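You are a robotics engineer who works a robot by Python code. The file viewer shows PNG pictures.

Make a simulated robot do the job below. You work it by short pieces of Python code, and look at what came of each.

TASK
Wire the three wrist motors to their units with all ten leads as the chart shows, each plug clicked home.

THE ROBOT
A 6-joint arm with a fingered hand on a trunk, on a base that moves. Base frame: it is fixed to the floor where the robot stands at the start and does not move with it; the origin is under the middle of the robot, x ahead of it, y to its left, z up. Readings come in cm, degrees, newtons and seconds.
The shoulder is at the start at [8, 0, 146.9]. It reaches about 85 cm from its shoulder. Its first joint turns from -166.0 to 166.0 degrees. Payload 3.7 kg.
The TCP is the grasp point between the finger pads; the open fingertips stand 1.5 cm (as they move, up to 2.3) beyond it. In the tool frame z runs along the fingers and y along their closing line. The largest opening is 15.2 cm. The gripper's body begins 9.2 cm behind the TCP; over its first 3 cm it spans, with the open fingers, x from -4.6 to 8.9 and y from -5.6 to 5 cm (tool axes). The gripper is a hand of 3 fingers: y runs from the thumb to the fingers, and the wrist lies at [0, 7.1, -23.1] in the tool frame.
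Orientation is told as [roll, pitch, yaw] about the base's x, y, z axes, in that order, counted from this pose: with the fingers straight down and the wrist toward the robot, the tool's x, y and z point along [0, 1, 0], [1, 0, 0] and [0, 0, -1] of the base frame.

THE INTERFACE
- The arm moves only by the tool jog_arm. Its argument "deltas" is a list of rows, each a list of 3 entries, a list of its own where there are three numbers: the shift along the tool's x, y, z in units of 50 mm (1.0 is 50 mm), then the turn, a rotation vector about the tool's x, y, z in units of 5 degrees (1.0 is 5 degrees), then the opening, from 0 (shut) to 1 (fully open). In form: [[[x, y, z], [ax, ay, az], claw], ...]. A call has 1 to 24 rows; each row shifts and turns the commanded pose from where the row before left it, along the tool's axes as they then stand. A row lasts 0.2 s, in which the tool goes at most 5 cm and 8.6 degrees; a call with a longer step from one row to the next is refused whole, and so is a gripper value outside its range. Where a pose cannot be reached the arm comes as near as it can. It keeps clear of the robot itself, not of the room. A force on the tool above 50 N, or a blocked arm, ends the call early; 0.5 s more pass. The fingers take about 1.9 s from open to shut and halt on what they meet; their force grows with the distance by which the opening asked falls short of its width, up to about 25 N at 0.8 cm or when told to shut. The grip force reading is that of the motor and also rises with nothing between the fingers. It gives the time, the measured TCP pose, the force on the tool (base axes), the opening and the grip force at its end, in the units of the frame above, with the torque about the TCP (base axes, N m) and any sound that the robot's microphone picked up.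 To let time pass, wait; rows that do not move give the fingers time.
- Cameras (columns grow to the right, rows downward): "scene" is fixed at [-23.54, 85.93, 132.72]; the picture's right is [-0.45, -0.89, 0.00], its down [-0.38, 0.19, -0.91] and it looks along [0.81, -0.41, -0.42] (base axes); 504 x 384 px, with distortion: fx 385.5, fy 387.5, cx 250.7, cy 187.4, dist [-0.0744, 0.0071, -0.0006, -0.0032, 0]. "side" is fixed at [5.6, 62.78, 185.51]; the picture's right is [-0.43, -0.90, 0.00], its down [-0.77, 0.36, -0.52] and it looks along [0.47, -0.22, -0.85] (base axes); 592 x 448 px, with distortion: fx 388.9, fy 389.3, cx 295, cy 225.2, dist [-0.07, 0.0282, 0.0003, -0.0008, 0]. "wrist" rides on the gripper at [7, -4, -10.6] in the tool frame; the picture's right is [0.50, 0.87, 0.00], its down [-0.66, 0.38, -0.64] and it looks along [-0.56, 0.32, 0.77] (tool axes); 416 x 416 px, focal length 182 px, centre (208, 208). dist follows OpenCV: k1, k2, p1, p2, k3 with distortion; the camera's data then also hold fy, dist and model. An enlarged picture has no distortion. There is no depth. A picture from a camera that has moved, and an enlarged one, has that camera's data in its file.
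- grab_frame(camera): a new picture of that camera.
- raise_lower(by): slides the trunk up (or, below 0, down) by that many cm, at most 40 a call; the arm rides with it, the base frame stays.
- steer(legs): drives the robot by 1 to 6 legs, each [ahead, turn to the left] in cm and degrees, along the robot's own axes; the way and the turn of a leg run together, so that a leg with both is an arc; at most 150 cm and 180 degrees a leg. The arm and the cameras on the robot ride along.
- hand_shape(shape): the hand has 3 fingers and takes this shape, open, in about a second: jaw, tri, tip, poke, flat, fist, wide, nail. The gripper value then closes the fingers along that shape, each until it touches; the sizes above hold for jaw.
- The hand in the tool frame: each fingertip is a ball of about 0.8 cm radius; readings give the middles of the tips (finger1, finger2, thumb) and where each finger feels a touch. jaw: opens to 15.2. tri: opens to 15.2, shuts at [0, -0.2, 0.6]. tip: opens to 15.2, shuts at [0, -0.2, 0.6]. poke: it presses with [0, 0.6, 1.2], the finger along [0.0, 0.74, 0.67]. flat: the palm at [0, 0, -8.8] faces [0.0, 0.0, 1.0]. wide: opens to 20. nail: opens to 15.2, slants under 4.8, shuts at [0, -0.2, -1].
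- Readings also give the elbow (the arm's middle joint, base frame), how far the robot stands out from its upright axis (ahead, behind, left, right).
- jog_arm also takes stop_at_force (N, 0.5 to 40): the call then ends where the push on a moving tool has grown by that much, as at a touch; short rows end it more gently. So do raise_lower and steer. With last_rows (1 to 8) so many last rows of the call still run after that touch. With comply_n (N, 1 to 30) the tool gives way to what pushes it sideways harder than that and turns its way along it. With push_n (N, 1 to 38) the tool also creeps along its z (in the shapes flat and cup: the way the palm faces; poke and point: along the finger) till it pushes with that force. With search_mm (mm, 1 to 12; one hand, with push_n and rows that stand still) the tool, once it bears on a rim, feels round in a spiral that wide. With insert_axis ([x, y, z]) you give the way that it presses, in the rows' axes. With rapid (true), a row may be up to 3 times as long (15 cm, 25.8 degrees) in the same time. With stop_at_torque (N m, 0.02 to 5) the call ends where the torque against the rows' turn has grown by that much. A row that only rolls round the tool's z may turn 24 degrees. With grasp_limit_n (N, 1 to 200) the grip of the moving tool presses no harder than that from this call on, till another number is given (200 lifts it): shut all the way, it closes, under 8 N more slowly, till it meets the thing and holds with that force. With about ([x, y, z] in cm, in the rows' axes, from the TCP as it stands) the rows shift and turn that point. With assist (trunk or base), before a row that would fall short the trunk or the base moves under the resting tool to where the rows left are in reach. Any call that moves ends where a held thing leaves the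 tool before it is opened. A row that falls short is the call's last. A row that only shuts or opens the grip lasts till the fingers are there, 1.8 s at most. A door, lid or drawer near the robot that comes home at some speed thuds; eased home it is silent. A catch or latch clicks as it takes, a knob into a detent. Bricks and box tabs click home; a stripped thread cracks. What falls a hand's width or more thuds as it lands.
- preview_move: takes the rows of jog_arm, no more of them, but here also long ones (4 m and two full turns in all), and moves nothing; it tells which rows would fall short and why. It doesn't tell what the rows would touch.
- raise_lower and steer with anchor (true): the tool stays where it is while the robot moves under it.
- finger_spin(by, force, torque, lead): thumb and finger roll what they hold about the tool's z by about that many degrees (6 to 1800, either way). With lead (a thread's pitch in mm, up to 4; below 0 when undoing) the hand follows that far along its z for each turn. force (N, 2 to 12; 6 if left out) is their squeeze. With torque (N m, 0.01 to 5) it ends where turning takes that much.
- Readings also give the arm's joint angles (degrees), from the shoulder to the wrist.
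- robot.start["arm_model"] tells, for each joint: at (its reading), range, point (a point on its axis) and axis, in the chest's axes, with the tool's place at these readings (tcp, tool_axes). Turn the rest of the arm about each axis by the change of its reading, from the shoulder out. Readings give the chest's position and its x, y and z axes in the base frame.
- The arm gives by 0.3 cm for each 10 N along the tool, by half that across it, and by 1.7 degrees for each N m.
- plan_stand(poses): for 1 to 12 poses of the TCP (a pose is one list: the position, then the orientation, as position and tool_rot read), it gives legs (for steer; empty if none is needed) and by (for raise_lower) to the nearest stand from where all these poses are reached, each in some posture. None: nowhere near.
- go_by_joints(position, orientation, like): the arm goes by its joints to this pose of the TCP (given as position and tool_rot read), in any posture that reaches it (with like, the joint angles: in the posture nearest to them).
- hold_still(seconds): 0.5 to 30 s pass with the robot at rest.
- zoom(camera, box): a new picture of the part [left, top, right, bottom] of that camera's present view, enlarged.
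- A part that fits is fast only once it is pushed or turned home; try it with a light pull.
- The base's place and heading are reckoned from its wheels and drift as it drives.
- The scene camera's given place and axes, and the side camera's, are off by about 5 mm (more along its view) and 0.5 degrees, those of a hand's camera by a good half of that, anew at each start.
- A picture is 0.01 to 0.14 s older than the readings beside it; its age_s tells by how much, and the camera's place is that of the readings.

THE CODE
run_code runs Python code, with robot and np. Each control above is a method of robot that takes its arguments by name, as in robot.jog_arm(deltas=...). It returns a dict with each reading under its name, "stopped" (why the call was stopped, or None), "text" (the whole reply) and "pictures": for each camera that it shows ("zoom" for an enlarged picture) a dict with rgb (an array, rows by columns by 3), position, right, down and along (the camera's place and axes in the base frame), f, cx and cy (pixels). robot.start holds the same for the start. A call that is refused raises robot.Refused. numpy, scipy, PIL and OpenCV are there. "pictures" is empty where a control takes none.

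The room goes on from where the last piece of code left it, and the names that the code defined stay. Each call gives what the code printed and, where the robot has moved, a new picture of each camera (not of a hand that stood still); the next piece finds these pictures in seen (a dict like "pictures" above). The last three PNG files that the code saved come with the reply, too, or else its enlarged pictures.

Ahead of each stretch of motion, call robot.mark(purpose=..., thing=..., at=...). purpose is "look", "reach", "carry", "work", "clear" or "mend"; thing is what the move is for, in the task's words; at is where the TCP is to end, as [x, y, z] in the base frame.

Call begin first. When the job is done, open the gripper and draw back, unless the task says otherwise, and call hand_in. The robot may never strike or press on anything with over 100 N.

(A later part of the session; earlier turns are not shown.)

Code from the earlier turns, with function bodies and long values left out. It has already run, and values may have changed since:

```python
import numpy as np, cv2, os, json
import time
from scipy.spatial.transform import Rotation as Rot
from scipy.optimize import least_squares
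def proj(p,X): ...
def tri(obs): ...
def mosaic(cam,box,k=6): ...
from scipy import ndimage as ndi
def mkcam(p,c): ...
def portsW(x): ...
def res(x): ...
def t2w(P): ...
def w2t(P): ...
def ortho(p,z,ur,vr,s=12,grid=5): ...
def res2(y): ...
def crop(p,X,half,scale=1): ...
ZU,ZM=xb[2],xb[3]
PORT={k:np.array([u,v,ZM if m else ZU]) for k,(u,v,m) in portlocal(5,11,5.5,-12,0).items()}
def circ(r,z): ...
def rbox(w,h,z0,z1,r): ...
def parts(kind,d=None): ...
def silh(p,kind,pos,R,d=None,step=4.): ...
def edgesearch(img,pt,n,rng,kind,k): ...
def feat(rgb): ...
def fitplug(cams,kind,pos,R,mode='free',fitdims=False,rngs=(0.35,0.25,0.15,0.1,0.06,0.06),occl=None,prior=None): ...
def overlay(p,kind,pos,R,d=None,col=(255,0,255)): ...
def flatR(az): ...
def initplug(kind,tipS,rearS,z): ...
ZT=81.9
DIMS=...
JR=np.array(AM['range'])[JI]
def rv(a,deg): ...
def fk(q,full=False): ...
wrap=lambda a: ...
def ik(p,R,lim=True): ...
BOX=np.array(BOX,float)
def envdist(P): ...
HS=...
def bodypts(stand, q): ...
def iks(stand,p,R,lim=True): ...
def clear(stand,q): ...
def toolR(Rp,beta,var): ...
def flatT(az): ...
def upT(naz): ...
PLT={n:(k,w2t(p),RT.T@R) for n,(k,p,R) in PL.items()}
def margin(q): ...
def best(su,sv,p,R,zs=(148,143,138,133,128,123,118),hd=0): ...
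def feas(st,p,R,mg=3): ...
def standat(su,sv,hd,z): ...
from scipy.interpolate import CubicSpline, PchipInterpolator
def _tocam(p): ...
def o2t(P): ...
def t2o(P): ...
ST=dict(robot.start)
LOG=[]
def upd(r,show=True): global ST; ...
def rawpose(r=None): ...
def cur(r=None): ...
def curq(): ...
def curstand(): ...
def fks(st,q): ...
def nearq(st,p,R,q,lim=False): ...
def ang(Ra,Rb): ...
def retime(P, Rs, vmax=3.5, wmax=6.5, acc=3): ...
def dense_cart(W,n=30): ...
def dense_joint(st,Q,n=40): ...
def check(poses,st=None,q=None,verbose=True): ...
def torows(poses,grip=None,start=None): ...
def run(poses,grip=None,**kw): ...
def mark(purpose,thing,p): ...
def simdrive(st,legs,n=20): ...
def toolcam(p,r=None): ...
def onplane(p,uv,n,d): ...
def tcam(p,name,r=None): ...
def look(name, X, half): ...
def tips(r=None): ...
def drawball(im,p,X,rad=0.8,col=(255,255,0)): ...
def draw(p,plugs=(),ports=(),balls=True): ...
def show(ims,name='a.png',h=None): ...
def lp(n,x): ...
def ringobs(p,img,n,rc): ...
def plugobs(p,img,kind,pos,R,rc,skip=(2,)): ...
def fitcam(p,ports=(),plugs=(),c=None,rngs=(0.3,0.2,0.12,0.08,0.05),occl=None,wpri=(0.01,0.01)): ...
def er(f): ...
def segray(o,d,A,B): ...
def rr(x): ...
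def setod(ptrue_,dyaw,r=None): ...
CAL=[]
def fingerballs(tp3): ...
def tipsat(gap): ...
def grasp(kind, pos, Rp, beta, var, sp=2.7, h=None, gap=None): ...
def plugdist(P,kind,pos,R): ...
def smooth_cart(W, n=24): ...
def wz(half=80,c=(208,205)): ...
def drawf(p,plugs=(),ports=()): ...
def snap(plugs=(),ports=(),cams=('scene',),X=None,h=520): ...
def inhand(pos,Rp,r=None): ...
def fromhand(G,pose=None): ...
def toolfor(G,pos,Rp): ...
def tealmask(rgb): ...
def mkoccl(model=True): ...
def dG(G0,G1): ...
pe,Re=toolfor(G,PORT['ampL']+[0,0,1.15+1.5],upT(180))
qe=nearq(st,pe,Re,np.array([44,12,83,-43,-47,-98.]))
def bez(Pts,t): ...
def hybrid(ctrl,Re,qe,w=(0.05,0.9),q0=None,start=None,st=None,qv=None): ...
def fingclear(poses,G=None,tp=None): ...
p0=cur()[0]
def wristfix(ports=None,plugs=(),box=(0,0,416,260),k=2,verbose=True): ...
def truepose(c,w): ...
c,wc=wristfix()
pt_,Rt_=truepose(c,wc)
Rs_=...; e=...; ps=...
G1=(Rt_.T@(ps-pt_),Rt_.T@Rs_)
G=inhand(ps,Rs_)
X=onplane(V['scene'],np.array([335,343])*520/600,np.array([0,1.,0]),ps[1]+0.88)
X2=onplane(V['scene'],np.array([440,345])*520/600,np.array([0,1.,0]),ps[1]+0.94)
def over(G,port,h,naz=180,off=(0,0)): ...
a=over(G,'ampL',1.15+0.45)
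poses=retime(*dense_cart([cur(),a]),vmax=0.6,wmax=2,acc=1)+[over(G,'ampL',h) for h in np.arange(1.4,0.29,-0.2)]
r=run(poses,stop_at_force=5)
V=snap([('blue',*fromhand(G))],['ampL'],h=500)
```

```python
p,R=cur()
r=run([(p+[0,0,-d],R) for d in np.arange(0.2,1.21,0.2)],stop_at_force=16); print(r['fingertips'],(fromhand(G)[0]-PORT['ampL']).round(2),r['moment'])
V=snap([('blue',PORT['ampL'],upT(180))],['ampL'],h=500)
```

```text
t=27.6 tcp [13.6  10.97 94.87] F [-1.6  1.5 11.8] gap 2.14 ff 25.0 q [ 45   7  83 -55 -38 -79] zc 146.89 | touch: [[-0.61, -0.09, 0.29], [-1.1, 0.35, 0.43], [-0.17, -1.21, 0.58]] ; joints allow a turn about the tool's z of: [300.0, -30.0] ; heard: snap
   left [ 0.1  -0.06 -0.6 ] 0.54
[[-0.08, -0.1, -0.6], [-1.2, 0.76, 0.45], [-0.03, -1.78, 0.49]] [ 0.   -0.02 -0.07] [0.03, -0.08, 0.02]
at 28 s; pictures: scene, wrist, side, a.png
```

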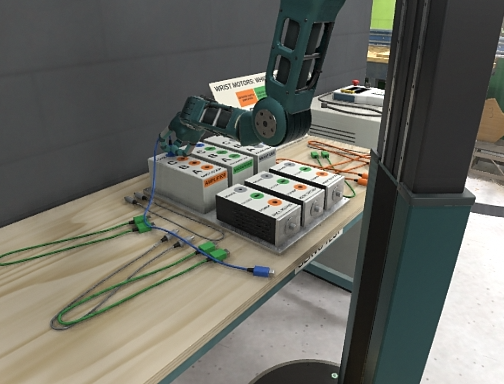

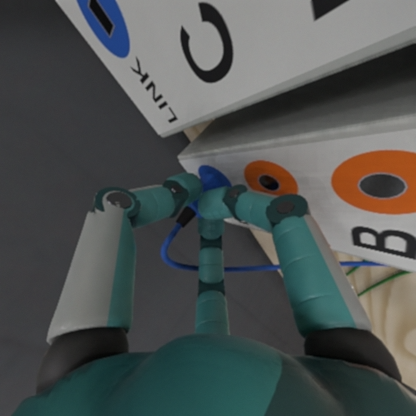

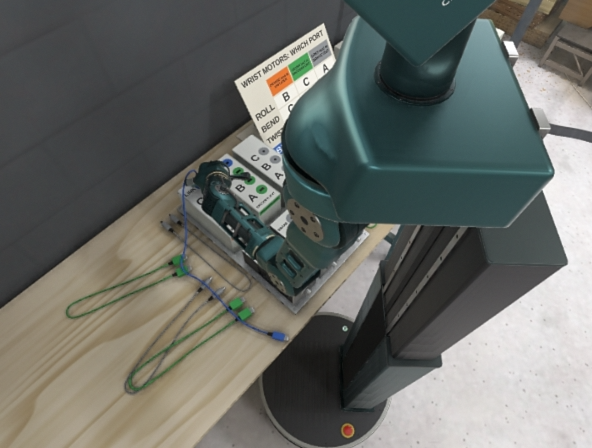

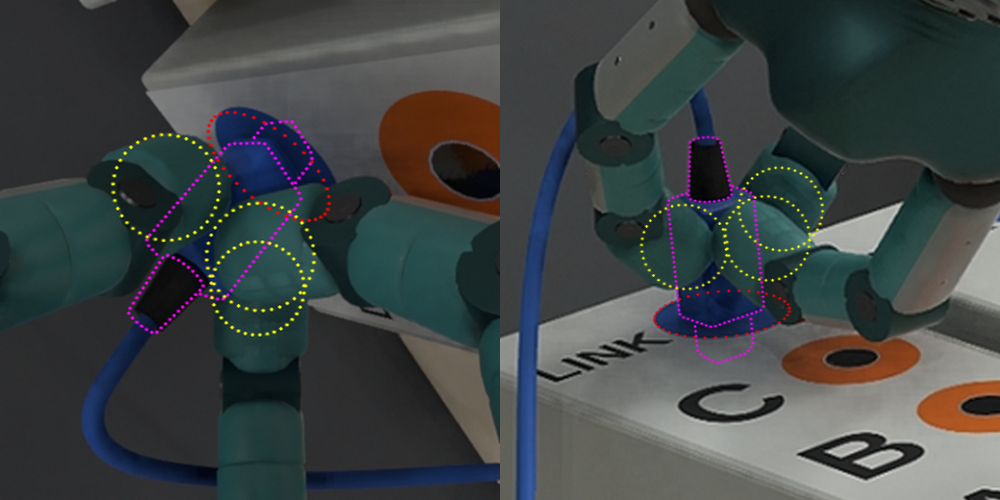

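```python
p,R=cur()
r=run([(p+[0,0,d],R) for d in (0.15,0.3,0.42,0.42,0.42)]); print((fromhand(G)[0]-PORT['ampL']).round(2))
def seat(kind,port,naz=180,cam='scene'):
    v=crop(look(cam,PORT[port]+[0,0,2],5),PORT[port]+[0,0,2],90,2.5); return v,draw(v,[(kind,PORT[port],upT(naz))],[],False)
show([seat('blue','ampL')[1]])
```

```text
t=29.1 tcp [13.59 10.97 94.91] F [-0.9  0.   6. ] gap 2.09 ff 25.0 q [ 45   7  83 -54 -39 -80] zc 146.95 | mean force: [-0.8, -0.22, 6.99] ; touch: [[-0.67, 0.0, 0.43], [-1.09, 0.28, 0.42], [-0.22, -1.27, 0.45]] ; joints allow a turn about the tool's z of: [300.0, -30.0]
   left [ 0.01 -0.    0.38] 0.41
[-0.02 -0.03 -0.04]
at 29 s; pictures: scene, wrist, side, a.png
```

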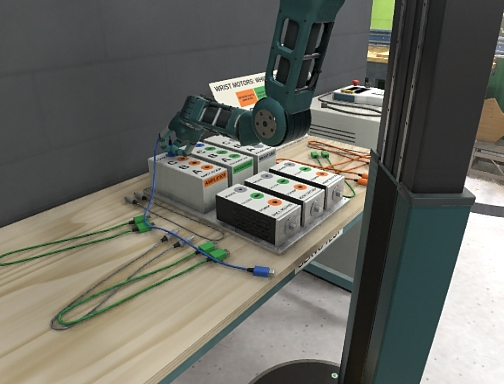

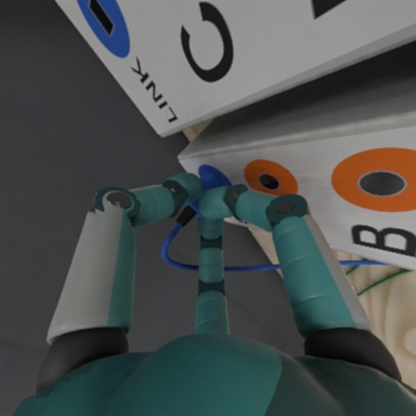

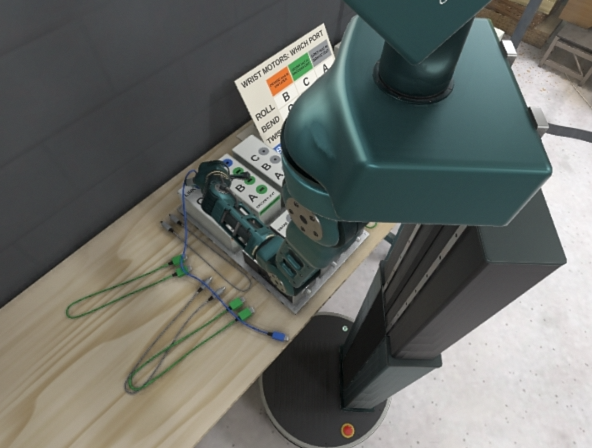

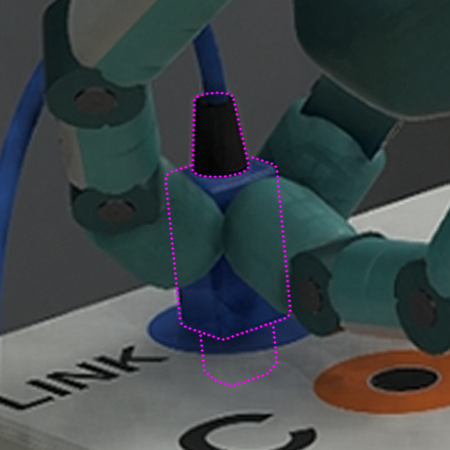

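```python
p,R=cur()
r=run([(p+[0,0,d],R) for d in (0.2,0.38,0.5,0.5,0.5)]); print((fromhand(G)[0]-PORT['ampL']).round(2))
show([seat('blue','ampL')[1]])
```

```text
t=30.6 tcp [13.62 11.05 94.9 ] F [-1.1  0.  -1.3] gap 2.12 ff 24.8 q [ 45   7  84 -54 -40 -82] zc 146.9 | mean force: [-0.04, 0.34, -1.38] ; touch: [[-0.62, 0.19, 0.44], [-1.06, 0.26, 0.43], [-0.2, -1.32, 0.5]] ; joints allow a turn about the tool's z of: [300.0, -30.0]
   left [-0.03 -0.08  0.51] 0.56
[-0.01  0.06 -0.06]
at 31 s; pictures: scene, wrist, side, a.png
```

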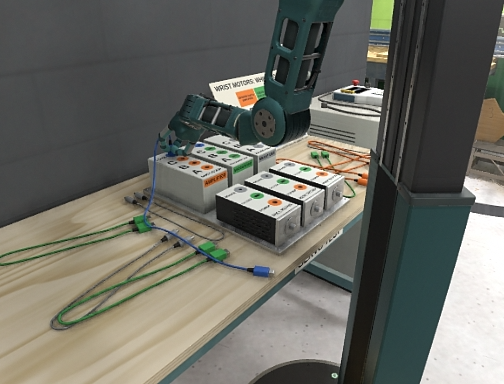

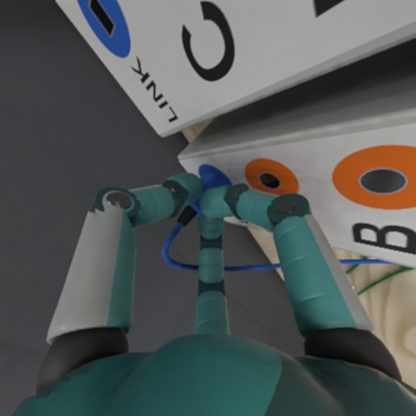

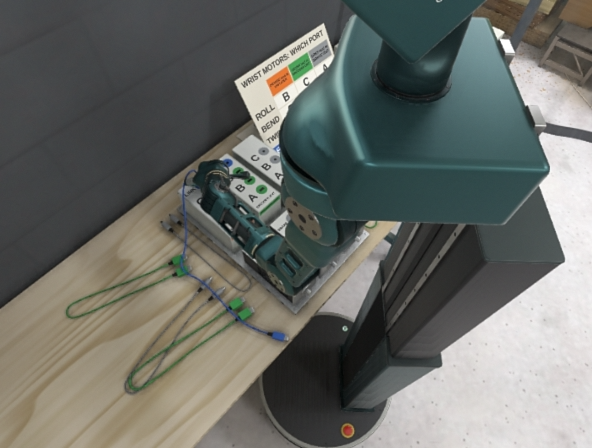

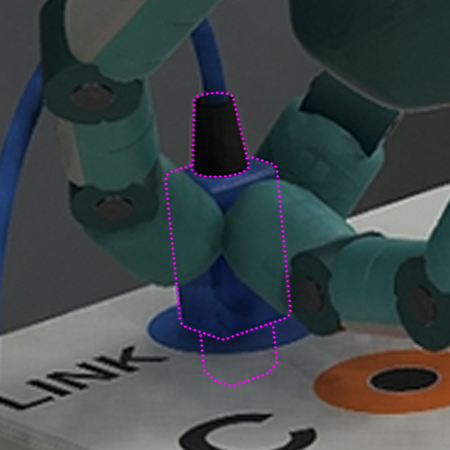

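```python
Sm=tcam(mosaic('side',[140,200,310,370],k=5),'side'); Cm=tcam(mosaic('scene',[110,185,300,300],k=5),'scene')
def orthoT(p,z,ur,vr,s=12,grid=5):
    us=np.arange(ur[1],ur[0],-1/s); vs=np.arange(vr[1],vr[0],-1/s)
    U,V_=np.meshgrid(us,vs,indexing='ij'); q=proj(p,np.stack([U,V_,np.full_like(U,z)],-1)).astype(np.float32)
    im=cv2.remap(np.ascontiguousarray(p['rgb']),q[...,0],q[...,1],cv2.INTER_CUBIC)
    if grid:
        for u in np.arange(np.ceil(ur[0]/grid)*grid,ur[1],grid):
            y=int(round((ur[1]-u)*s)); cv2.putText(im,'%g'%u,(0,y+4),0,0.4,(255,255,0),1)
            for v in np.arange(np.ceil(vr[0]/grid)*grid,vr[1],grid):
                x=int(round((vr[1]-v)*s)); cv2.drawMarker(im,(x,y),(255,0,255),cv2.MARKER_CROSS,5,1)
        for v in np.arange(np.ceil(vr[0]/grid)*grid,vr[1],grid):
            cv2.putText(im,'%g'%v,(int((vr[1]-v)*s)-8,10),0,0.4,(255,255,0),1)
    return im
show([orthoT(Sm,ZT+0.8,(-37,24),(15,42),10),Cm['rgb']],h=610)
```

```text
at 31 s; pictures: a.png
```

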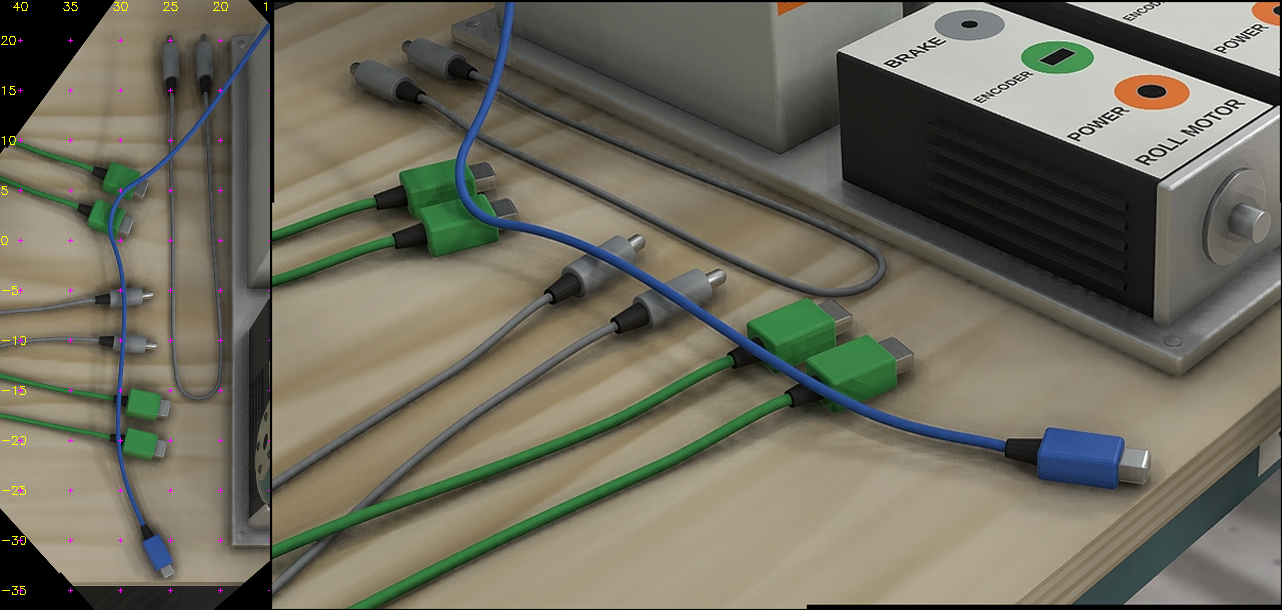

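```python
def azof(R): return np.degrees(np.arctan2(R[1,2],R[0,2]))
def locate(kind,u,v,az,cams,mode='flat',z=None,occl=None,rngs=(0.6,0.45,0.35,0.25,0.15,0.1,0.06)):
    pos=np.array([u,v,(ZT if z is None else z)+DIMS[kind][1]/2]); R=flatT(az)
    cs=[crop(c,pos-R[:,2]*1.5,int(5*c['f']/((pos-c['position'])@c['along']))) for c in cams]
    pos,R,_,e=fitplug(cs,kind,pos,R,mode=mode,occl=occl,rngs=rngs)
    print(kind,pos.round(2),'az %.1f pitch %.1f roll %.1f res %.3f'%(azof(R),np.degrees(np.arcsin(R[2,2])),np.degrees(np.arcsin(R[2,0])),e))
    return (kind,pos,R),[overlay(crop(c,pos-R[:,2]*1.5,c['rgb'].shape[0]/2,300/c['rgb'].shape[0]),kind,pos,R) for c in cs]
PLT['Bb'],ims=locate('blue',-32.5,25.6,-157,[Sm,Cm],mode='free'); show(ims)
def options(pl,st=None,zs=None,betas=(35,42),vars_=('F1','T','F2')):
    st=st or curstand()
    for var in vars_:
        for b in betas:
            for z in zs or [st[3]]:
                s=(st[0],st[1],st[2],z)
                for q in iks(s,*grasp(*pl,b,var)):
                    print(var,b,round(z),q.round().astype(int),np.round(clear(s,q),1),'mg %.0f'%margin(q).min())
options(PLT['Bb'],zs=[147,141,135]); print(curstand())
```

```text
blue [-32.63  25.59  82.59] az -153.0 pitch 0.1 roll -1.1 res 0.006
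F1 35 147 [  -5    1   68  -23 -107 -119] [ 3.9 13.6] mg 8
F1 42 147 [  -6   -4   78  -24 -107 -116] [ 4.9 15.5] mg 8
F2 35 147 [  22    0   69   31 -104  126] [-0.3 10.5] mg 11
F2 35 147 [-158  -59   69 -128  -40   74] [-0.3 10.5] mg 6
F2 35 147 [-158  -59   69   52   40 -106] [-0.3 10.5] mg 6
F2 42 147 [  22   -6   79   31 -102  124] [ 1.3 11.1] mg 13
F2 42 147 [-158  -62   79 -112  -33   53] [ 1.3 11.1] mg 4
F2 42 147 [-158  -62   79   68   33 -127] [ 1.3 11.1] mg 4
F2 42 141 [  22   -9   96   34 -114  132] [ 1.3 10.1] mg 1
(np.float64(-43.68938693005688), np.float64(14.950302658609123), np.float64(40.223884482727755), np.float64(146.65014311498453))
at 31 s; pictures: a.png
```

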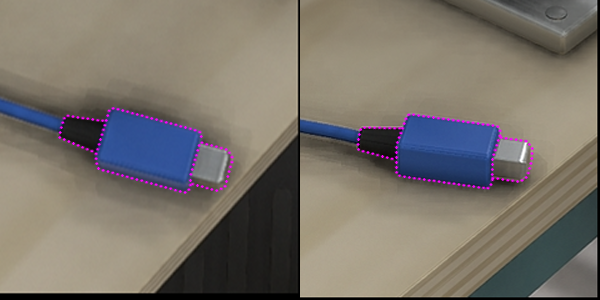

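```python
def pinch():
    T=tips(); return (T[1]+T[2])/2
def tipped(p,R,c,th,d=(0,0,0)):
    ax=np.cross(R[:,2],[0,0,-1.]); ax/=np.linalg.norm(ax); Q=rv(ax,th); return c+Q@(p-c)+np.array(d,float),Q@R
p,R=cur(); c_=pinch(); print(c_-PORT['ampL'])
mark('clear','blue lead, first plug',p+[-3,0,4])
poses=[tipped(p,R,c_,0,(0,0,-0.05)),tipped(p,R,c_,5,(0,0,-0.05)),tipped(p,R,c_,10),tipped(p,R,c_,14,(0,0,0.15)),tipped(p,R,c_,15,(-0.2,0,0.6))]
check(poses)
r=run(poses,grip=np.array([0.3,0.9,1.7,2.5,3.0])/15.2,grasp_limit_n=3); print(r['fingertips'],(tips()-PORT['ampL']).round(2))
show([seat('blue','ampL')[1]])
```

```text
[-0.48314897 -0.11088678  2.18612304]
  rows 5 margins [119.  73.  62. 110.  59.  68.] hand 5.2 arm 12.2 maxdq 9 end [  44.   14.   85.  -39.  -56. -104.]
t=32.1 tcp [13.45 10.99 95.9 ] F [ 0.  -0.4 -0.1] gap 2.75 ff 0.0 q [  44   14   85  -39  -56 -104] zc 146.84 | joints allow a turn about the tool's z of: [300.0, -40.0]
   left [-0.04  0.06 -0.16] 0.48
[[0.88, 0.44, 0.1], [-1.7, 1.0, 0.51], [0.07, -2.12, 0.52]] [[-2.39 -0.04  2.49]
 [-0.41  1.68  3.02]
 [-0.48 -1.91  2.98]]
at 32 s; pictures: scene, wrist, side, a.png
```

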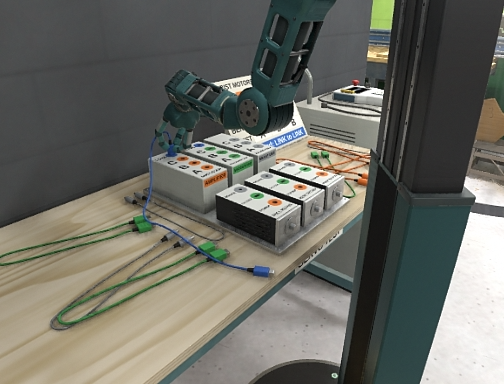

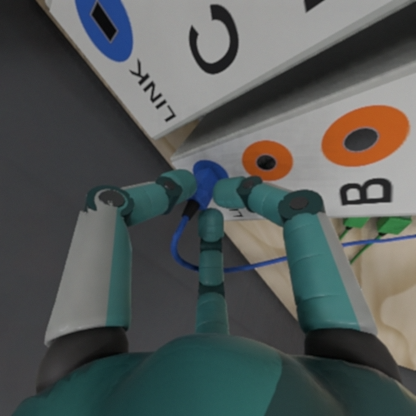

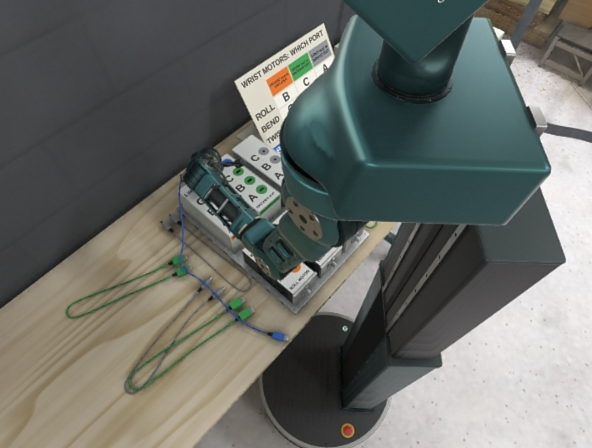

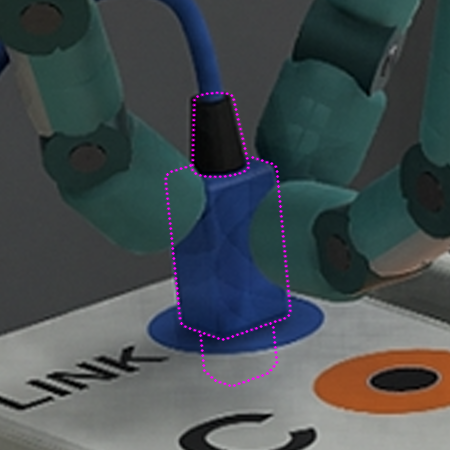

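```python
from scipy.optimize import minimize
BOX0=BOX.copy(); DONE={'ampL':'blue'}
def setboxes(h=7.5,skip=()):
    global BOX
    BOX=np.vstack([BOX0]+[[PORT[n][0]-1.1,PORT[n][0]+1.1,PORT[n][1]-1.2,PORT[n][1]+1.2,PORT[n][2],PORT[n][2]+h] for n in DONE if n not in skip])
def selfd(st,P):
    Rb=rv([0,0,1],st[2]); L=(P-[st[0],st[1],0])@Rb; d=np.stack([np.abs(L[:,0]+16)-10,np.abs(L[:,1])-11],1)
    return np.linalg.norm(np.maximum(d,0),axis=1)+np.minimum(d.max(1),0)
def freepath(st,q0,q1,t0=None,t1=None,tp=None,G=None,mid=5.,nv=3,N=26,qinit=None):
    B=fingerballs(ST['fingertips'] if tp is None else tp)[[0,4,7,12,16,19,24,28,31]]
    if G is not None: B=np.vstack([B,np.r_[G[0]+G[1][:,2]*0.5,0.9]])
    t=np.linspace(0,1,N)
    def cl(q):
        p,R=fks(st,q); P,r=bodypts(st,q); P2=np.vstack([B[:,:3]@R.T+p,P]); r2=np.r_[B[:,3],r]
        return envdist(P2)-r2,p,R,(selfd(st,P2)-r2)[:len(B)+12]
    d0,p0,R0,_=cl(q0); d1,p1,R1,_=cl(q1)
    def cost(x):
        Q=bez([q0]+list(x.reshape(nv,6))+[q1],t); C=[cl(q) for q in Q]; P=np.array([c[1] for c in C]); r=[]
        dq=np.diff(Q,axis=0); dP=np.diff(P,axis=0)
        r+=[(dq*0.12).ravel(),(dP*0.35).ravel(),(np.diff(dP,axis=0)*1.0).ravel()]
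        for c in C[1:-1]:
            need=np.minimum(mid,np.minimum(np.minimum(d0,mid)+0.6*np.linalg.norm(c[1]-p0),np.minimum(d1,mid)+0.6*np.linalg.norm(c[1]-p1)))
            r+=[np.maximum(need-c[0],0)*2,np.maximum(3-c[3],0)*2]
        mg=np.minimum(Q-JR[:,0],JR[:,1]-Q); lim=np.minimum(np.array([4,4,4,4,4,4.]),np.minimum(mg[0],mg[-1]))
        r+=[(np.maximum(lim-mg,0)*3).ravel(),np.maximum(min(22,q0[2],q1[2])-Q[:,2],0)*2,np.maximum(min(14,abs(q0[4]),abs(q1[4]))-np.abs(Q[:,4]),0)*(2 if q0[4]*q1[4]>0 else 0)]
        if t0 is not None: r.append((dP[0]/np.linalg.norm(dP[0])-np.array(t0)/np.linalg.norm(t0))*6)
        if t1 is not None: r.append((dP[-1]/np.linalg.norm(dP[-1])-np.array(t1)/np.linalg.norm(t1))*6)
        return np.concatenate(r)
    x0=np.array([q0+(q1-q0)*(i+1)/(nv+1) for i in range(nv)]) if qinit is None else np.array(qinit,float)
    f=least_squares(cost,x0.ravel(),max_nfev=25,x_scale=10,diff_step=None)
    Q=bez([q0]+list(f.x.reshape(nv,6))+[q1],np.linspace(0,1,101)); F=[fks(st,q) for q in Q]
    return np.array([a for a,b in F]),Rot.from_matrix(np.array([b for a,b in F]))
def join(*segs):
    return np.vstack([segs[0][0]]+[s[0][1:] for s in segs[1:]]),Rot.concatenate([segs[0][1]]+[s[1][1:] for s in segs[1:]])
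def showpath(poses,k=3): print('  ',[p.round().astype(int).tolist() for p,R in poses[::k]])
st=curstand(); kind,pos,Rp=PLT['Bb']; Rp=flatT(azof(Rp)); PLT['Bb']=(kind,pos,Rp)
pg,Rg=grasp(kind,pos,Rp,38,'F1',gap=3.1); ph=pg+[0,0,1.8]
qh=nearq(st,ph,Rg,np.array([-5,1,68,-23,-107,-119.])); print(qh.round())
p,R=cur(); p1=p+[-2.2,0,1.8]; q1=nearq(st,p1,R,curq())
setboxes(); t_=time.time()
seg=freepath(st,q1,qh,t0=[-1,0,1],t1=[-0.5,0,-1],tp=tipsat(3.1),mid=4); print(time.time()-t_)
poses=retime(*join(dense_cart([cur(),(p1,R)]),seg)); c=check(poses); showpath(poses); print(fingclear(poses[3:-3]))
```

```text
[  -6.   -2.   79.  -25. -113. -119.]
11.450716972351074
  rows 18 margins [119.  62.  39. 120.   2.  43.] hand 4.3 arm 16.0 maxdq 9 end [  -6.   -2.   79.  -25. -113. -119.]
   [[13, 11, 97], [6, 15, 100], [-2, 21, 98], [-11, 25, 95], [-20, 26, 91], [-29, 27, 88]]
4.03
at 32 s; pictures: none, as the robot has not moved
```

```python
mark('reach','blue lead, second plug',pg)
r=run(poses,grip=3.1/15.2,grasp_limit_n=200); print(r['fingertips'])
c,wc=wristfix(['rollP','bendP'],[PLT[n] for n in('G2b','Bb')],box=(40,20,400,280))
pt_,Rt_=truepose(c,wc); print('tool true - reading',(pt_-cur()[0]).round(2))
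show([draw(wc,[PLT[n] for n in('G2b','Bb')],['rollP','bendP'],False)],h=450)
```

```text
t=36.2 tcp [-30.75  26.52  85.92] F [ 0.4 -1.   0.1] gap 2.98 ff 0.2 q [  -6   -2   79  -25 -113 -119] zc 146.84 | joints allow a turn about the tool's z of: [0.0, -50.0]
   left [0.07 0.07 0.11] 0.31
[[2.09, 1.22, 0.65], [-2.0, 1.21, 0.64], [0.01, -2.26, 0.58]]
cam fix [ 0.05 -0.06  0.07 -0.04  0.06 -0.06] res 0.004 n 68
tool true - reading [ 0.04 -0.06  0.08]
at 36 s; pictures: scene, wrist, side, a.png
```

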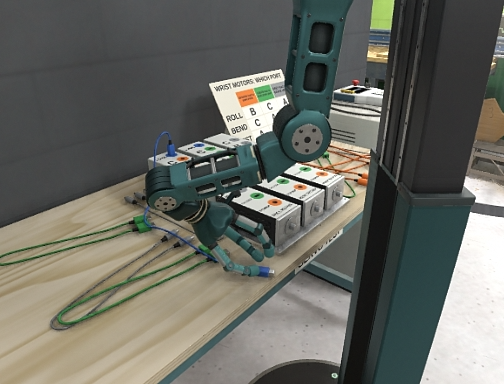

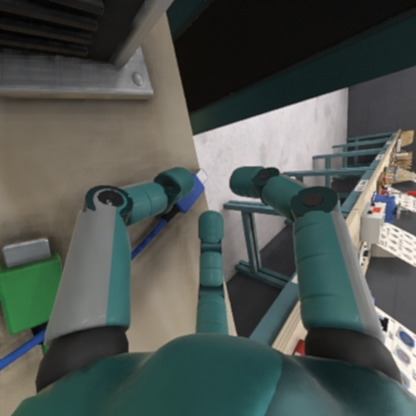

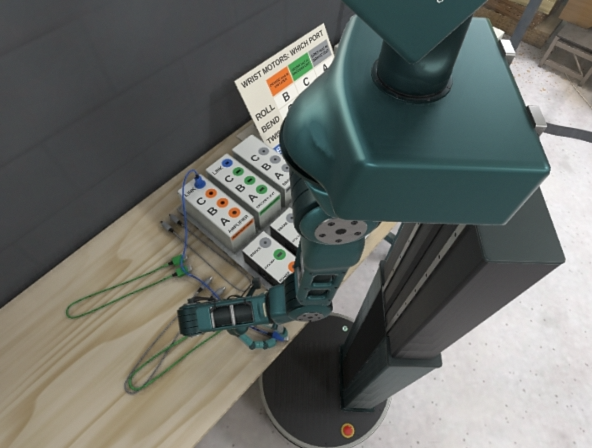

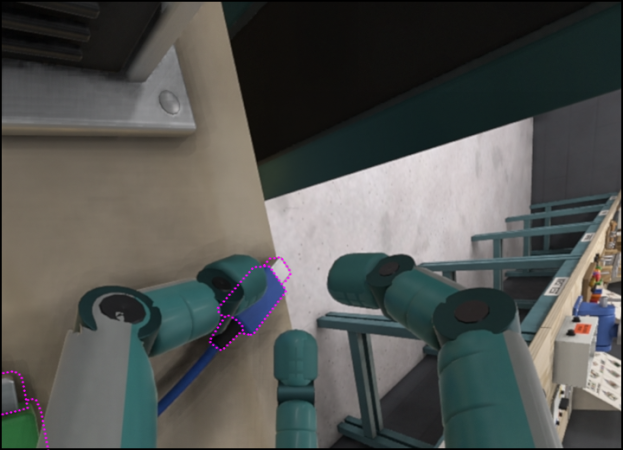

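```python
from scipy.linalg import solve_banded, lapack
HSEG=1.5; NC=42; NP=3; NN=NC+1+2*NP   # nodes: 3 plug nodes at each end
def resample(P,n,L=None):
    P=np.array(P,float); s=np.r_[0,np.cumsum(np.linalg.norm(np.diff(P,axis=0),axis=1))]
    D=CubicSpline(s,P)(np.linspace(0,s[-1],400)); s=np.r_[0,np.cumsum(np.linalg.norm(np.diff(D,axis=0),axis=1))]
    t=np.linspace(0,s[-1],n); return np.stack([np.interp(t,s,D[:,k]) for k in range(3)],1),s[-1]
def plugnodes(pos,R): return np.array([pos-R[:,2]*(0.1+HSEG*i) for i in range(NP+1)])
def mkcord(A,B,via):
    a=plugnodes(*A); b=plugnodes(*B)
    via=[list(v)+[ZT+0.3] if len(v)==2 else list(v) for v in via]
    C,L=resample([a[-1],a[-1]-A[1][:,2]*1.0]+via+[b[-1]-B[1][:,2]*1.0,b[-1]],NC+1)
    return np.vstack([a[:-1],C,b[:-1][::-1]]),L
def simcord(X,trajA,trajB,T,boxes,l3=90.,mu=0.6,dt=0.002,balls=None,rec=None,mplug=5.):
    X=X.copy(); V=np.zeros_like(X); m=np.ones(NN); m[:NP]=m[-NP:]=mplug; rad=np.full(NN,0.28); rad[:NP]=rad[-NP:]=0.7
    kb=np.full(NN-2,981*l3/HSEG**4); kb[:NP-1]*=4; kb[-NP+1:]*=4
    w=1/m
    if trajA is not None: w[:NP+1]=0
    if trajB is not None: w[-NP-1:]=0
    lo=boxes[:,0::2][None]; hi=boxes[:,1::2][None]; ar=np.arange(NN); fr=(w>0)[:,None]
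    for it in range(int(T/dt)):
        t=it*dt; c=(X[:-2]-2*X[1:-1]+X[2:]+0.004*(V[:-2]-2*V[1:-1]+V[2:])*0.3)*kb[:,None]; F=np.zeros_like(X); F[:-2]-=c; F[1:-1]+=2*c; F[2:]-=c
        V+=dt*(F*w[:,None]+np.array([0,0,-981.])*fr); V*=1-3*dt; Y=X+dt*V
        if trajA is not None: Y[:NP+1]=trajA(t)
        if trajB is not None: Y[-NP-1:]=trajB(t)[::-1]
        e0=np.diff(X,axis=0); e0/=np.linalg.norm(e0,axis=1)[:,None]
        C=np.linalg.norm(np.diff(Y,axis=0),axis=1)-HSEG; dg=w[:-1]+w[1:]; C[dg==0]=0; off=-w[1:-1]*(e0[:-1]*e0[1:]).sum(1)
        lam=lapack.dptsv(dg+2e-3,off,C)[2]; g=e0*lam[:,None]; Y[:-1]+=g*w[:-1,None]; Y[1:]-=g*w[1:,None]
        for rep in range(2):
            d=np.maximum(lo-Y[:,None],Y[:,None]-hi); dp=np.maximum(d,0); D=np.sqrt((dp*dp).sum(2))+np.minimum(d.max(2),0); j=D.argmin(1); pen=(rad+0.0-D[ar,j])*(w>0)
            k=np.nonzero(pen>1e-7)[0]
            if len(k)==0: break
            jj=j[k]; n=Y[k]-np.clip(Y[k],lo[0,jj],hi[0,jj]); nn=np.linalg.norm(n,axis=1); ins=nn<1e-9
            if ins.any():
                ax=d[k[ins],jj[ins]].argmax(1); e=np.eye(3)[ax]; n[ins]=e*np.sign(((Y[k[ins]]-(lo[0,jj[ins]]+hi[0,jj[ins]])/2)*e).sum(1))[:,None]; nn[ins]=1
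            n/=nn[:,None]; pk=np.minimum(pen[k],0.1); Y[k]+=n*pk[:,None]; dx=Y[k]-X[k]; dx-=n*(dx*n).sum(1)[:,None]; L=np.linalg.norm(dx,axis=1)+1e-12; Y[k]-=dx*np.minimum(mu*pk/L,1)[:,None]
        if balls is not None:
            Bc=balls(t); d=Y[:,None]-Bc[None,:,:3]; L=np.linalg.norm(d,axis=2); pen=np.clip(Bc[None,:,3]+0.28-L,0,0.1)*fr; Y+=(d*(pen/L)[...,None]).sum(1)*0.7
        V=(Y-X)/dt; X=Y
        if rec is not None and it%100==0: rec.append(X.copy())
    return X
def posetraj(PP):
    Nn=np.array([plugnodes(p,R) for p,R in PP])
    def f(t):
        x=min(t/0.2,len(Nn)-1.000001); i=int(x); return Nn[i]*(1-x+i)+Nn[i+1]*(x-i)
    return f
def balltraj(poses,tp):
    B=fingerballs(tp)[[i for i in range(36) if i%12>=3]]; B=np.vstack([B,HS]); A=np.array([np.c_[B[:,:3]@R.T+p,B[:,3]] for p,R in poses])
    def f(t):
        x=min(t/0.2,len(A)-1.000001); i=int(x); return A[i]*(1-x+i)+A[i+1]*(x-i)
    return f
def cordboxes(skip=()):
    return np.vstack([BOX0[[0,1,2]],BOX0[4:],[[9.5,30,-57.5,-15,ZT,ZT+6]]]+[[PORT[n][0]-0.7,PORT[n][0]+0.7,PORT[n][1]-0.8,PORT[n][1]+0.8,PORT[n][2],PORT[n][2]+6] for n in DONE if n not in skip])
COL={'blue':(40,80,255),'green':(0,170,40),'grey':(110,110,120),'orange':(255,120,0)}
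def topview(cords=(),paths=(),ur=(-38,33),vr=(-62,64),s=6):
    im=np.full((int((ur[1]-ur[0])*s),int((vr[1]-vr[0])*s),3),235,np.uint8); f=lambda P:(int((vr[1]-P[1])*s),int((ur[1]-P[0])*s))
    for b in BOX0[[0,1]+list(range(4,len(BOX0)))]: cv2.rectangle(im,f((b[0],b[2])),f((b[1],b[3])),(150,150,150),1)
    for n,P in PORT.items(): cv2.circle(im,f(P),int(1.1*s),(0,0,0) if n in DONE else (255,0,0),-1 if n in DONE else 1)
    for n,(k,p,R) in PLT.items(): cv2.line(im,f(p),f(p-3.2*R[:,2]),COL[k],int(DIMS[k][0]*s*0.8))
    for P in paths: cv2.polylines(im,[np.array([f(x) for x in P])],False,(255,0,255),1,cv2.LINE_AA)
    for k,X in cords:
        for a,b in zip(X[:-1],X[1:]): cv2.line(im,f(a),f(b),COL.get(k,k),3 if a[2]>ZM-0.5 else 1,cv2.LINE_AA)
    return im
# replay of the first carry
Ba0=PLT['Ba']; Bb0=(np.array([-30.9,25.3,82.6]),flatT(-92.5))
X0,L=mkcord(Ba0[1:],Bb0,[(-26,40),(-25.2,52),(-25.5,57.5),(-27.5,59.6),(-29.5,57.5),(-30,50),(-30.1,40)]); print(L)
pe_,Re_=toolfor(G,PORT['ampL']+[0,0,2.6],upT(180)); p0_,R0_=toolfor(G,Ba0[1],Ba0[2]); p5=p0_+[0,0,5]
ps1=[(p0_+[0,0,z],R0_) for z in(0,0.5,1.5,3,4.3,5,5)]+retime(*hybrid([p5+[3,0,12],pe_+[-8,6,12],pe_+[0,0,6],pe_],Re_,None,start=(p5,R0_),q0=np.array([-36,-11,97,-39,-100,-148.])))+[toolfor(G,PORT['ampL']+[0,0,h],upT(180)) for h in(2,1,0)]
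outs=[]
for l3,mu in[(40,0.6),(100,0.6),(200,0.6),(100,1.0)]:
    t_=time.time(); X1=simcord(X0,posetraj([fromhand(G,x) for x in ps1]),None,len(ps1)*0.2+1,cordboxes(['ampL']),l3=l3,mu=mu); outs.append(X1); print(l3,mu,round(time.time()-t_,1),X1[-1].round(1),azof(np.stack([X1[-1]-X1[-4]]*3,1)).round(),X1[:,2].max().round(1))
sc=tcam(mosaic('scene',[130,120,290,290],k=3),'scene'); im=sc['rgb'].copy()
for X1,cl_ in zip(outs,[(255,0,0),(255,255,0),(255,0,255),(0,255,255)]): cv2.polylines(im,[proj(sc,X1).astype(np.int32)],False,cl_,1,cv2.LINE_AA)
show([im])
```

```text
61.681754309120784
40 0.6 2.1 [-30.9  25.2  82.6] -94.0 98.1
100 0.6 2.2 [-31.4  25.3  82.6] -104.0 99.3
numpy/linalg/_linalg.py:2828: RuntimeWarning: overflow encountered in multiply
  s = (x.conj() * x).real
numpy/linalg/_linalg.py:2829: RuntimeWarning: overflow encountered in reduce
  return sqrt(add.reduce(s, axis=axis, keepdims=keepdims))
200 0.6 1.4 [nan nan nan] nan nan
100 1.0 1.7 [-30.9  25.2  82.6] -94.0 99.3
code43:73: RuntimeWarning: invalid value encountered in cast
  for X1,cl_ in zip(outs,[(255,0,0),(255,255,0),(255,0,255),(0,255,255)]): cv2.polylines(im,[proj(sc,X1).astype(np.int32)],False,cl_,1,cv2.LINE_AA)
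at 36 s; pictures: a.png
```

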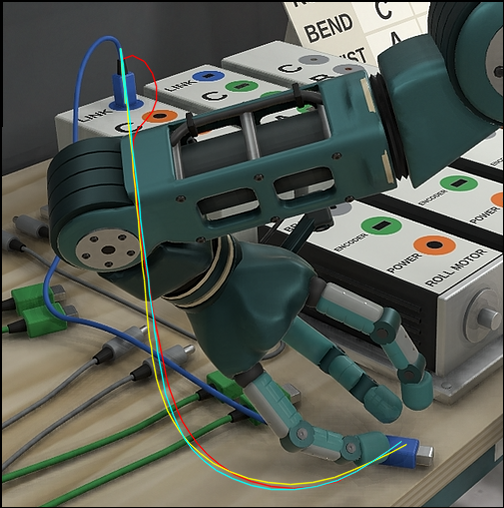

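```python
outs=[]
for l3,mu,mp in[(150,0.3,3),(250,0.3,3),(250,0.5,3),(400,0.5,3)]:
    t_=time.time(); X1=simcord(X0,posetraj([fromhand(G,x) for x in ps1]),None,len(ps1)*0.2+1,cordboxes(['ampL']),l3=l3,mu=mu,dt=0.0008,mplug=mp); outs.append(X1); print(l3,mu,round(time.time()-t_,1),X1[-1].round(1),azof(np.stack([X1[-1]-X1[-4]]*3,1)).round(),X1[:,2].max().round(1))
sd=tcam(mosaic('side',[140,150,300,350],k=2.5),'side'); ims=[]
for c_ in(sc,sd):
    im=c_['rgb'].copy()
    for X1,cl_ in zip(outs,[(255,0,0),(255,255,0),(255,0,255),(0,255,255)]): cv2.polylines(im,[proj(c_,X1).astype(np.int32)],False,cl_,1,cv2.LINE_AA)
    ims.append(im)
show(ims)
```

```text
150 0.3 5.0 [-32.8  26.3  82.6] -141.0 98.6
250 0.3 4.3 [-37.2  20.5  69.6] 178.0 99.1
250 0.5 4.6 [-32.9  26.3  82.6] -141.0 98.6
400 0.5 5.2 [-33.4  26.4  82.6] -147.0 99.1
at 36 s; pictures: a.png
```

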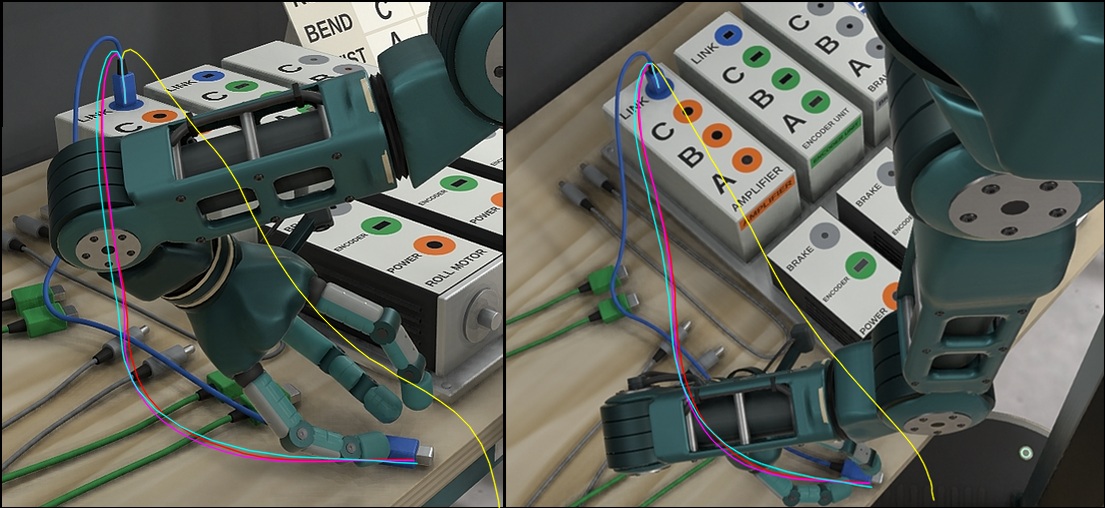

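```python
SIM=dict(l3=220,mu=0.5,dt=0.001,mplug=3)
Xb,L=mkcord((PORT['ampL'],upT(180)),PLT['Bb'][1:],[(15,13,100.5),(14.5,16.5,98),(12.5,19.5,91),(9,24,85.5),(4.5,30.3,83.8),(-2,30.2,83.8),(-10,29.8,83.8),(-20,30.1,83.3),(-24,29.4,82.5)]); print(L)
pA=plugnodes(PORT['ampL'],upT(180)); pB=plugnodes(*PLT['Bb'][1:])
Xb=simcord(Xb,lambda t:pA,lambda t:pB,0.6,cordboxes(['ampL']),**SIM)
pg2,Rg2=pg+[0,0,-0.2],Rg; Gb=(Rg2.T@(pos-pg2),Rg2.T@Rp)
def spl(W,n=25):
    W=np.array(W,float); s=np.r_[0,np.cumsum(np.linalg.norm(np.diff(W,axis=0),axis=1)**0.6)]
    return CubicSpline(s,W,bc_type='natural')(np.linspace(0,s[-1],n*(len(W)-1)+1))
def carry(start,q0,via,end,qe,w=(0.03,0.6),st=None,qv=None):
    st=st or curstand(); P=spl([start[0]]+list(via)+[end[0]]); s=np.r_[0,np.cumsum(np.linalg.norm(np.diff(P,axis=0),axis=1))]; s/=s[-1]
    x=np.clip((s-w[0])/(w[1]-w[0]),0,1); x=0.6*x+0.4*x*x*(3-2*x)
    q0=nearq(st,*start,q0); qe=nearq(st,*end,qe); Q=bez([q0]+([] if qv is None else list(qv))+[qe],x)
    return P,Rot.from_matrix(np.array([fks(st,q)[1] for q in Q]))
end=toolfor(Gb,PORT['encL']+[0,0,2.7],upT(180)); qe=np.array([61,16,77,-28,-36,-116.]); print(end[0].round(1))
ims=[]
for via in ([(-26,28,88),(-10,26,100),(6,12,106),(14,1,102)],[(-26,28,88),(-8,29,100),(14,24,108),(24,12,108),(23,0,104),(16,0,101)],[(-26,28,88),(-8,27,102),(14,20,114),(24,8,116),(24,-3,108),(16,-1,101)]):
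    ps_=retime(*carry((pg2,Rg2),curq(),via,end,qe,w=(0.03,0.7))); c=check(ps_)
    ps_=[(pg2,Rg2)]+ps_+[toolfor(Gb,PORT['encL']+[0,0,h],upT(180)) for h in(2,1,0)]
    X1=simcord(Xb,lambda t:pA,posetraj([fromhand(Gb,x) for x in ps_]),len(ps_)*0.2+1,cordboxes(['ampL']),**SIM)
    ims.append(topview([('blue',X1)],[[p for p,R in ps_]],vr=(-20,42),s=6))
show(ims)
```

```text
66.30605556654214
[13.6  0.  97.8]
  rows 25 margins [102.  61.  16. 128.   1.  43.] hand 5.0 arm 15.0 maxdq 9 end [  62.   12.   85.  -25.  -35. -117.]
  rows 29 margins [102.  66.  37. 123.  -2.  38.] hand 5.0 arm 15.0 maxdq 7 end [  62.   12.   85.  -25.  -35. -117.]
  rows 31 margins [102.  66.  33. 133.  -4.  33.] hand 5.0 arm 15.0 maxdq 7 end [  62.   12.   85.  -25.  -35. -117.]
at 36 s; pictures: a.png
```

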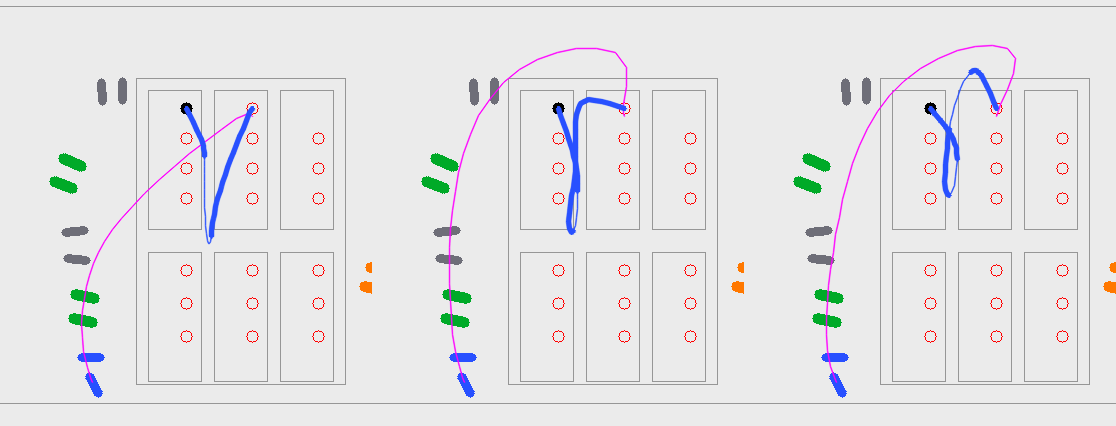

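```python
def colmask(rgb,kind):
    hsv=cv2.cvtColor(np.ascontiguousarray(rgb),cv2.COLOR_RGB2HSV_FULL).astype(float); h=hsv[...,0]*360/256; s=hsv[...,1]; v=hsv[...,2]
    return {'blue':(h>208)&(h<240)&(s>110),'green':(h>105)&(h<150)&(s>90),'orange':(h>10)&(h<30)&(s>160)}[kind]
def fitcord(X,cams,kind,fixA=True,fixB=True):
    Ds=[ndi.distance_transform_edt(~ndi.binary_erosion(colmask(c['rgb'],kind))) for c in cams]; i0=NP+1; i1=NN-NP-1
    def rr(x):
        Y=X.copy(); Y[i0:i1]=x.reshape(-1,3); r=[(np.linalg.norm(np.diff(Y,axis=0),axis=1)-HSEG)*15,np.diff(Y,2,axis=0).ravel()*1.5,np.diff(Y,3,axis=0).ravel()*1.5,np.minimum(Y[:,2]-ZT-0.28,0)*10]
        for c,D in zip(cams,Ds):
            q=proj(c,Y); d=ndi.map_coordinates(D,[q[:,1],q[:,0]],order=1,mode='nearest')*((Y-c['position'])@c['along'])/c['f']; r.append(np.sqrt(np.log1p((d/0.7)**2)))
        return np.concatenate(r)
    Y=X.copy(); Y[i0:i1]=least_squares(rr,X[i0:i1].ravel(),max_nfev=60).x.reshape(-1,3); return Y
Xb,L=mkcord((PORT['ampL'],upT(180)),PLT['Bb'][1:],[(15,13,100),(14.5,16.5,97),(12.5,19.5,91),(9,24,85.5),(4.5,30,83.8),(-2,30.2,83.8),(-10,29.8,83.8),(-20,30.1,83.3),(-24,29.4,82.5)])
Xb=fitcord(Xb,[sc,sd,Sm,Cm],'blue'); print(Xb[::3].round(1).tolist(),np.linalg.norm(np.diff(Xb,axis=0),axis=1).sum()-9)
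Xr=simcord(Xb,lambda t:pA,lambda t:pB,0.6,cordboxes(['ampL']),**SIM)
ims=[]
for c_ in(sc,sd):
    im=c_['rgb'].copy()
    for X1,cl_ in zip([Xb,Xr],[(255,0,0),(255,255,0)]): cv2.polylines(im,[proj(c_,X1).astype(np.int32)],False,cl_,1,cv2.LINE_AA)
    ims.append(im)
show(ims)
```

```text
[[15.0, 11.0, 93.0], [15.0, 11.0, 97.5], [15.0, 14.5, 99.6], [13.0, 17.8, 97.6], [10.7, 20.2, 94.5], [8.7, 22.3, 91.1], [7.2, 24.6, 87.5], [5.5, 27.8, 84.8], [2.4, 30.7, 83.8], [-2.0, 30.6, 83.8], [-6.5, 29.9, 84.0], [-11.0, 30.0, 84.0], [-15.5, 30.2, 83.8], [-19.9, 30.1, 83.3], [-24.4, 29.4, 82.9], [-28.5, 27.7, 82.6], [-32.5, 25.6, 82.6]] 63.0743706546679
at 36 s; pictures: a.png
```

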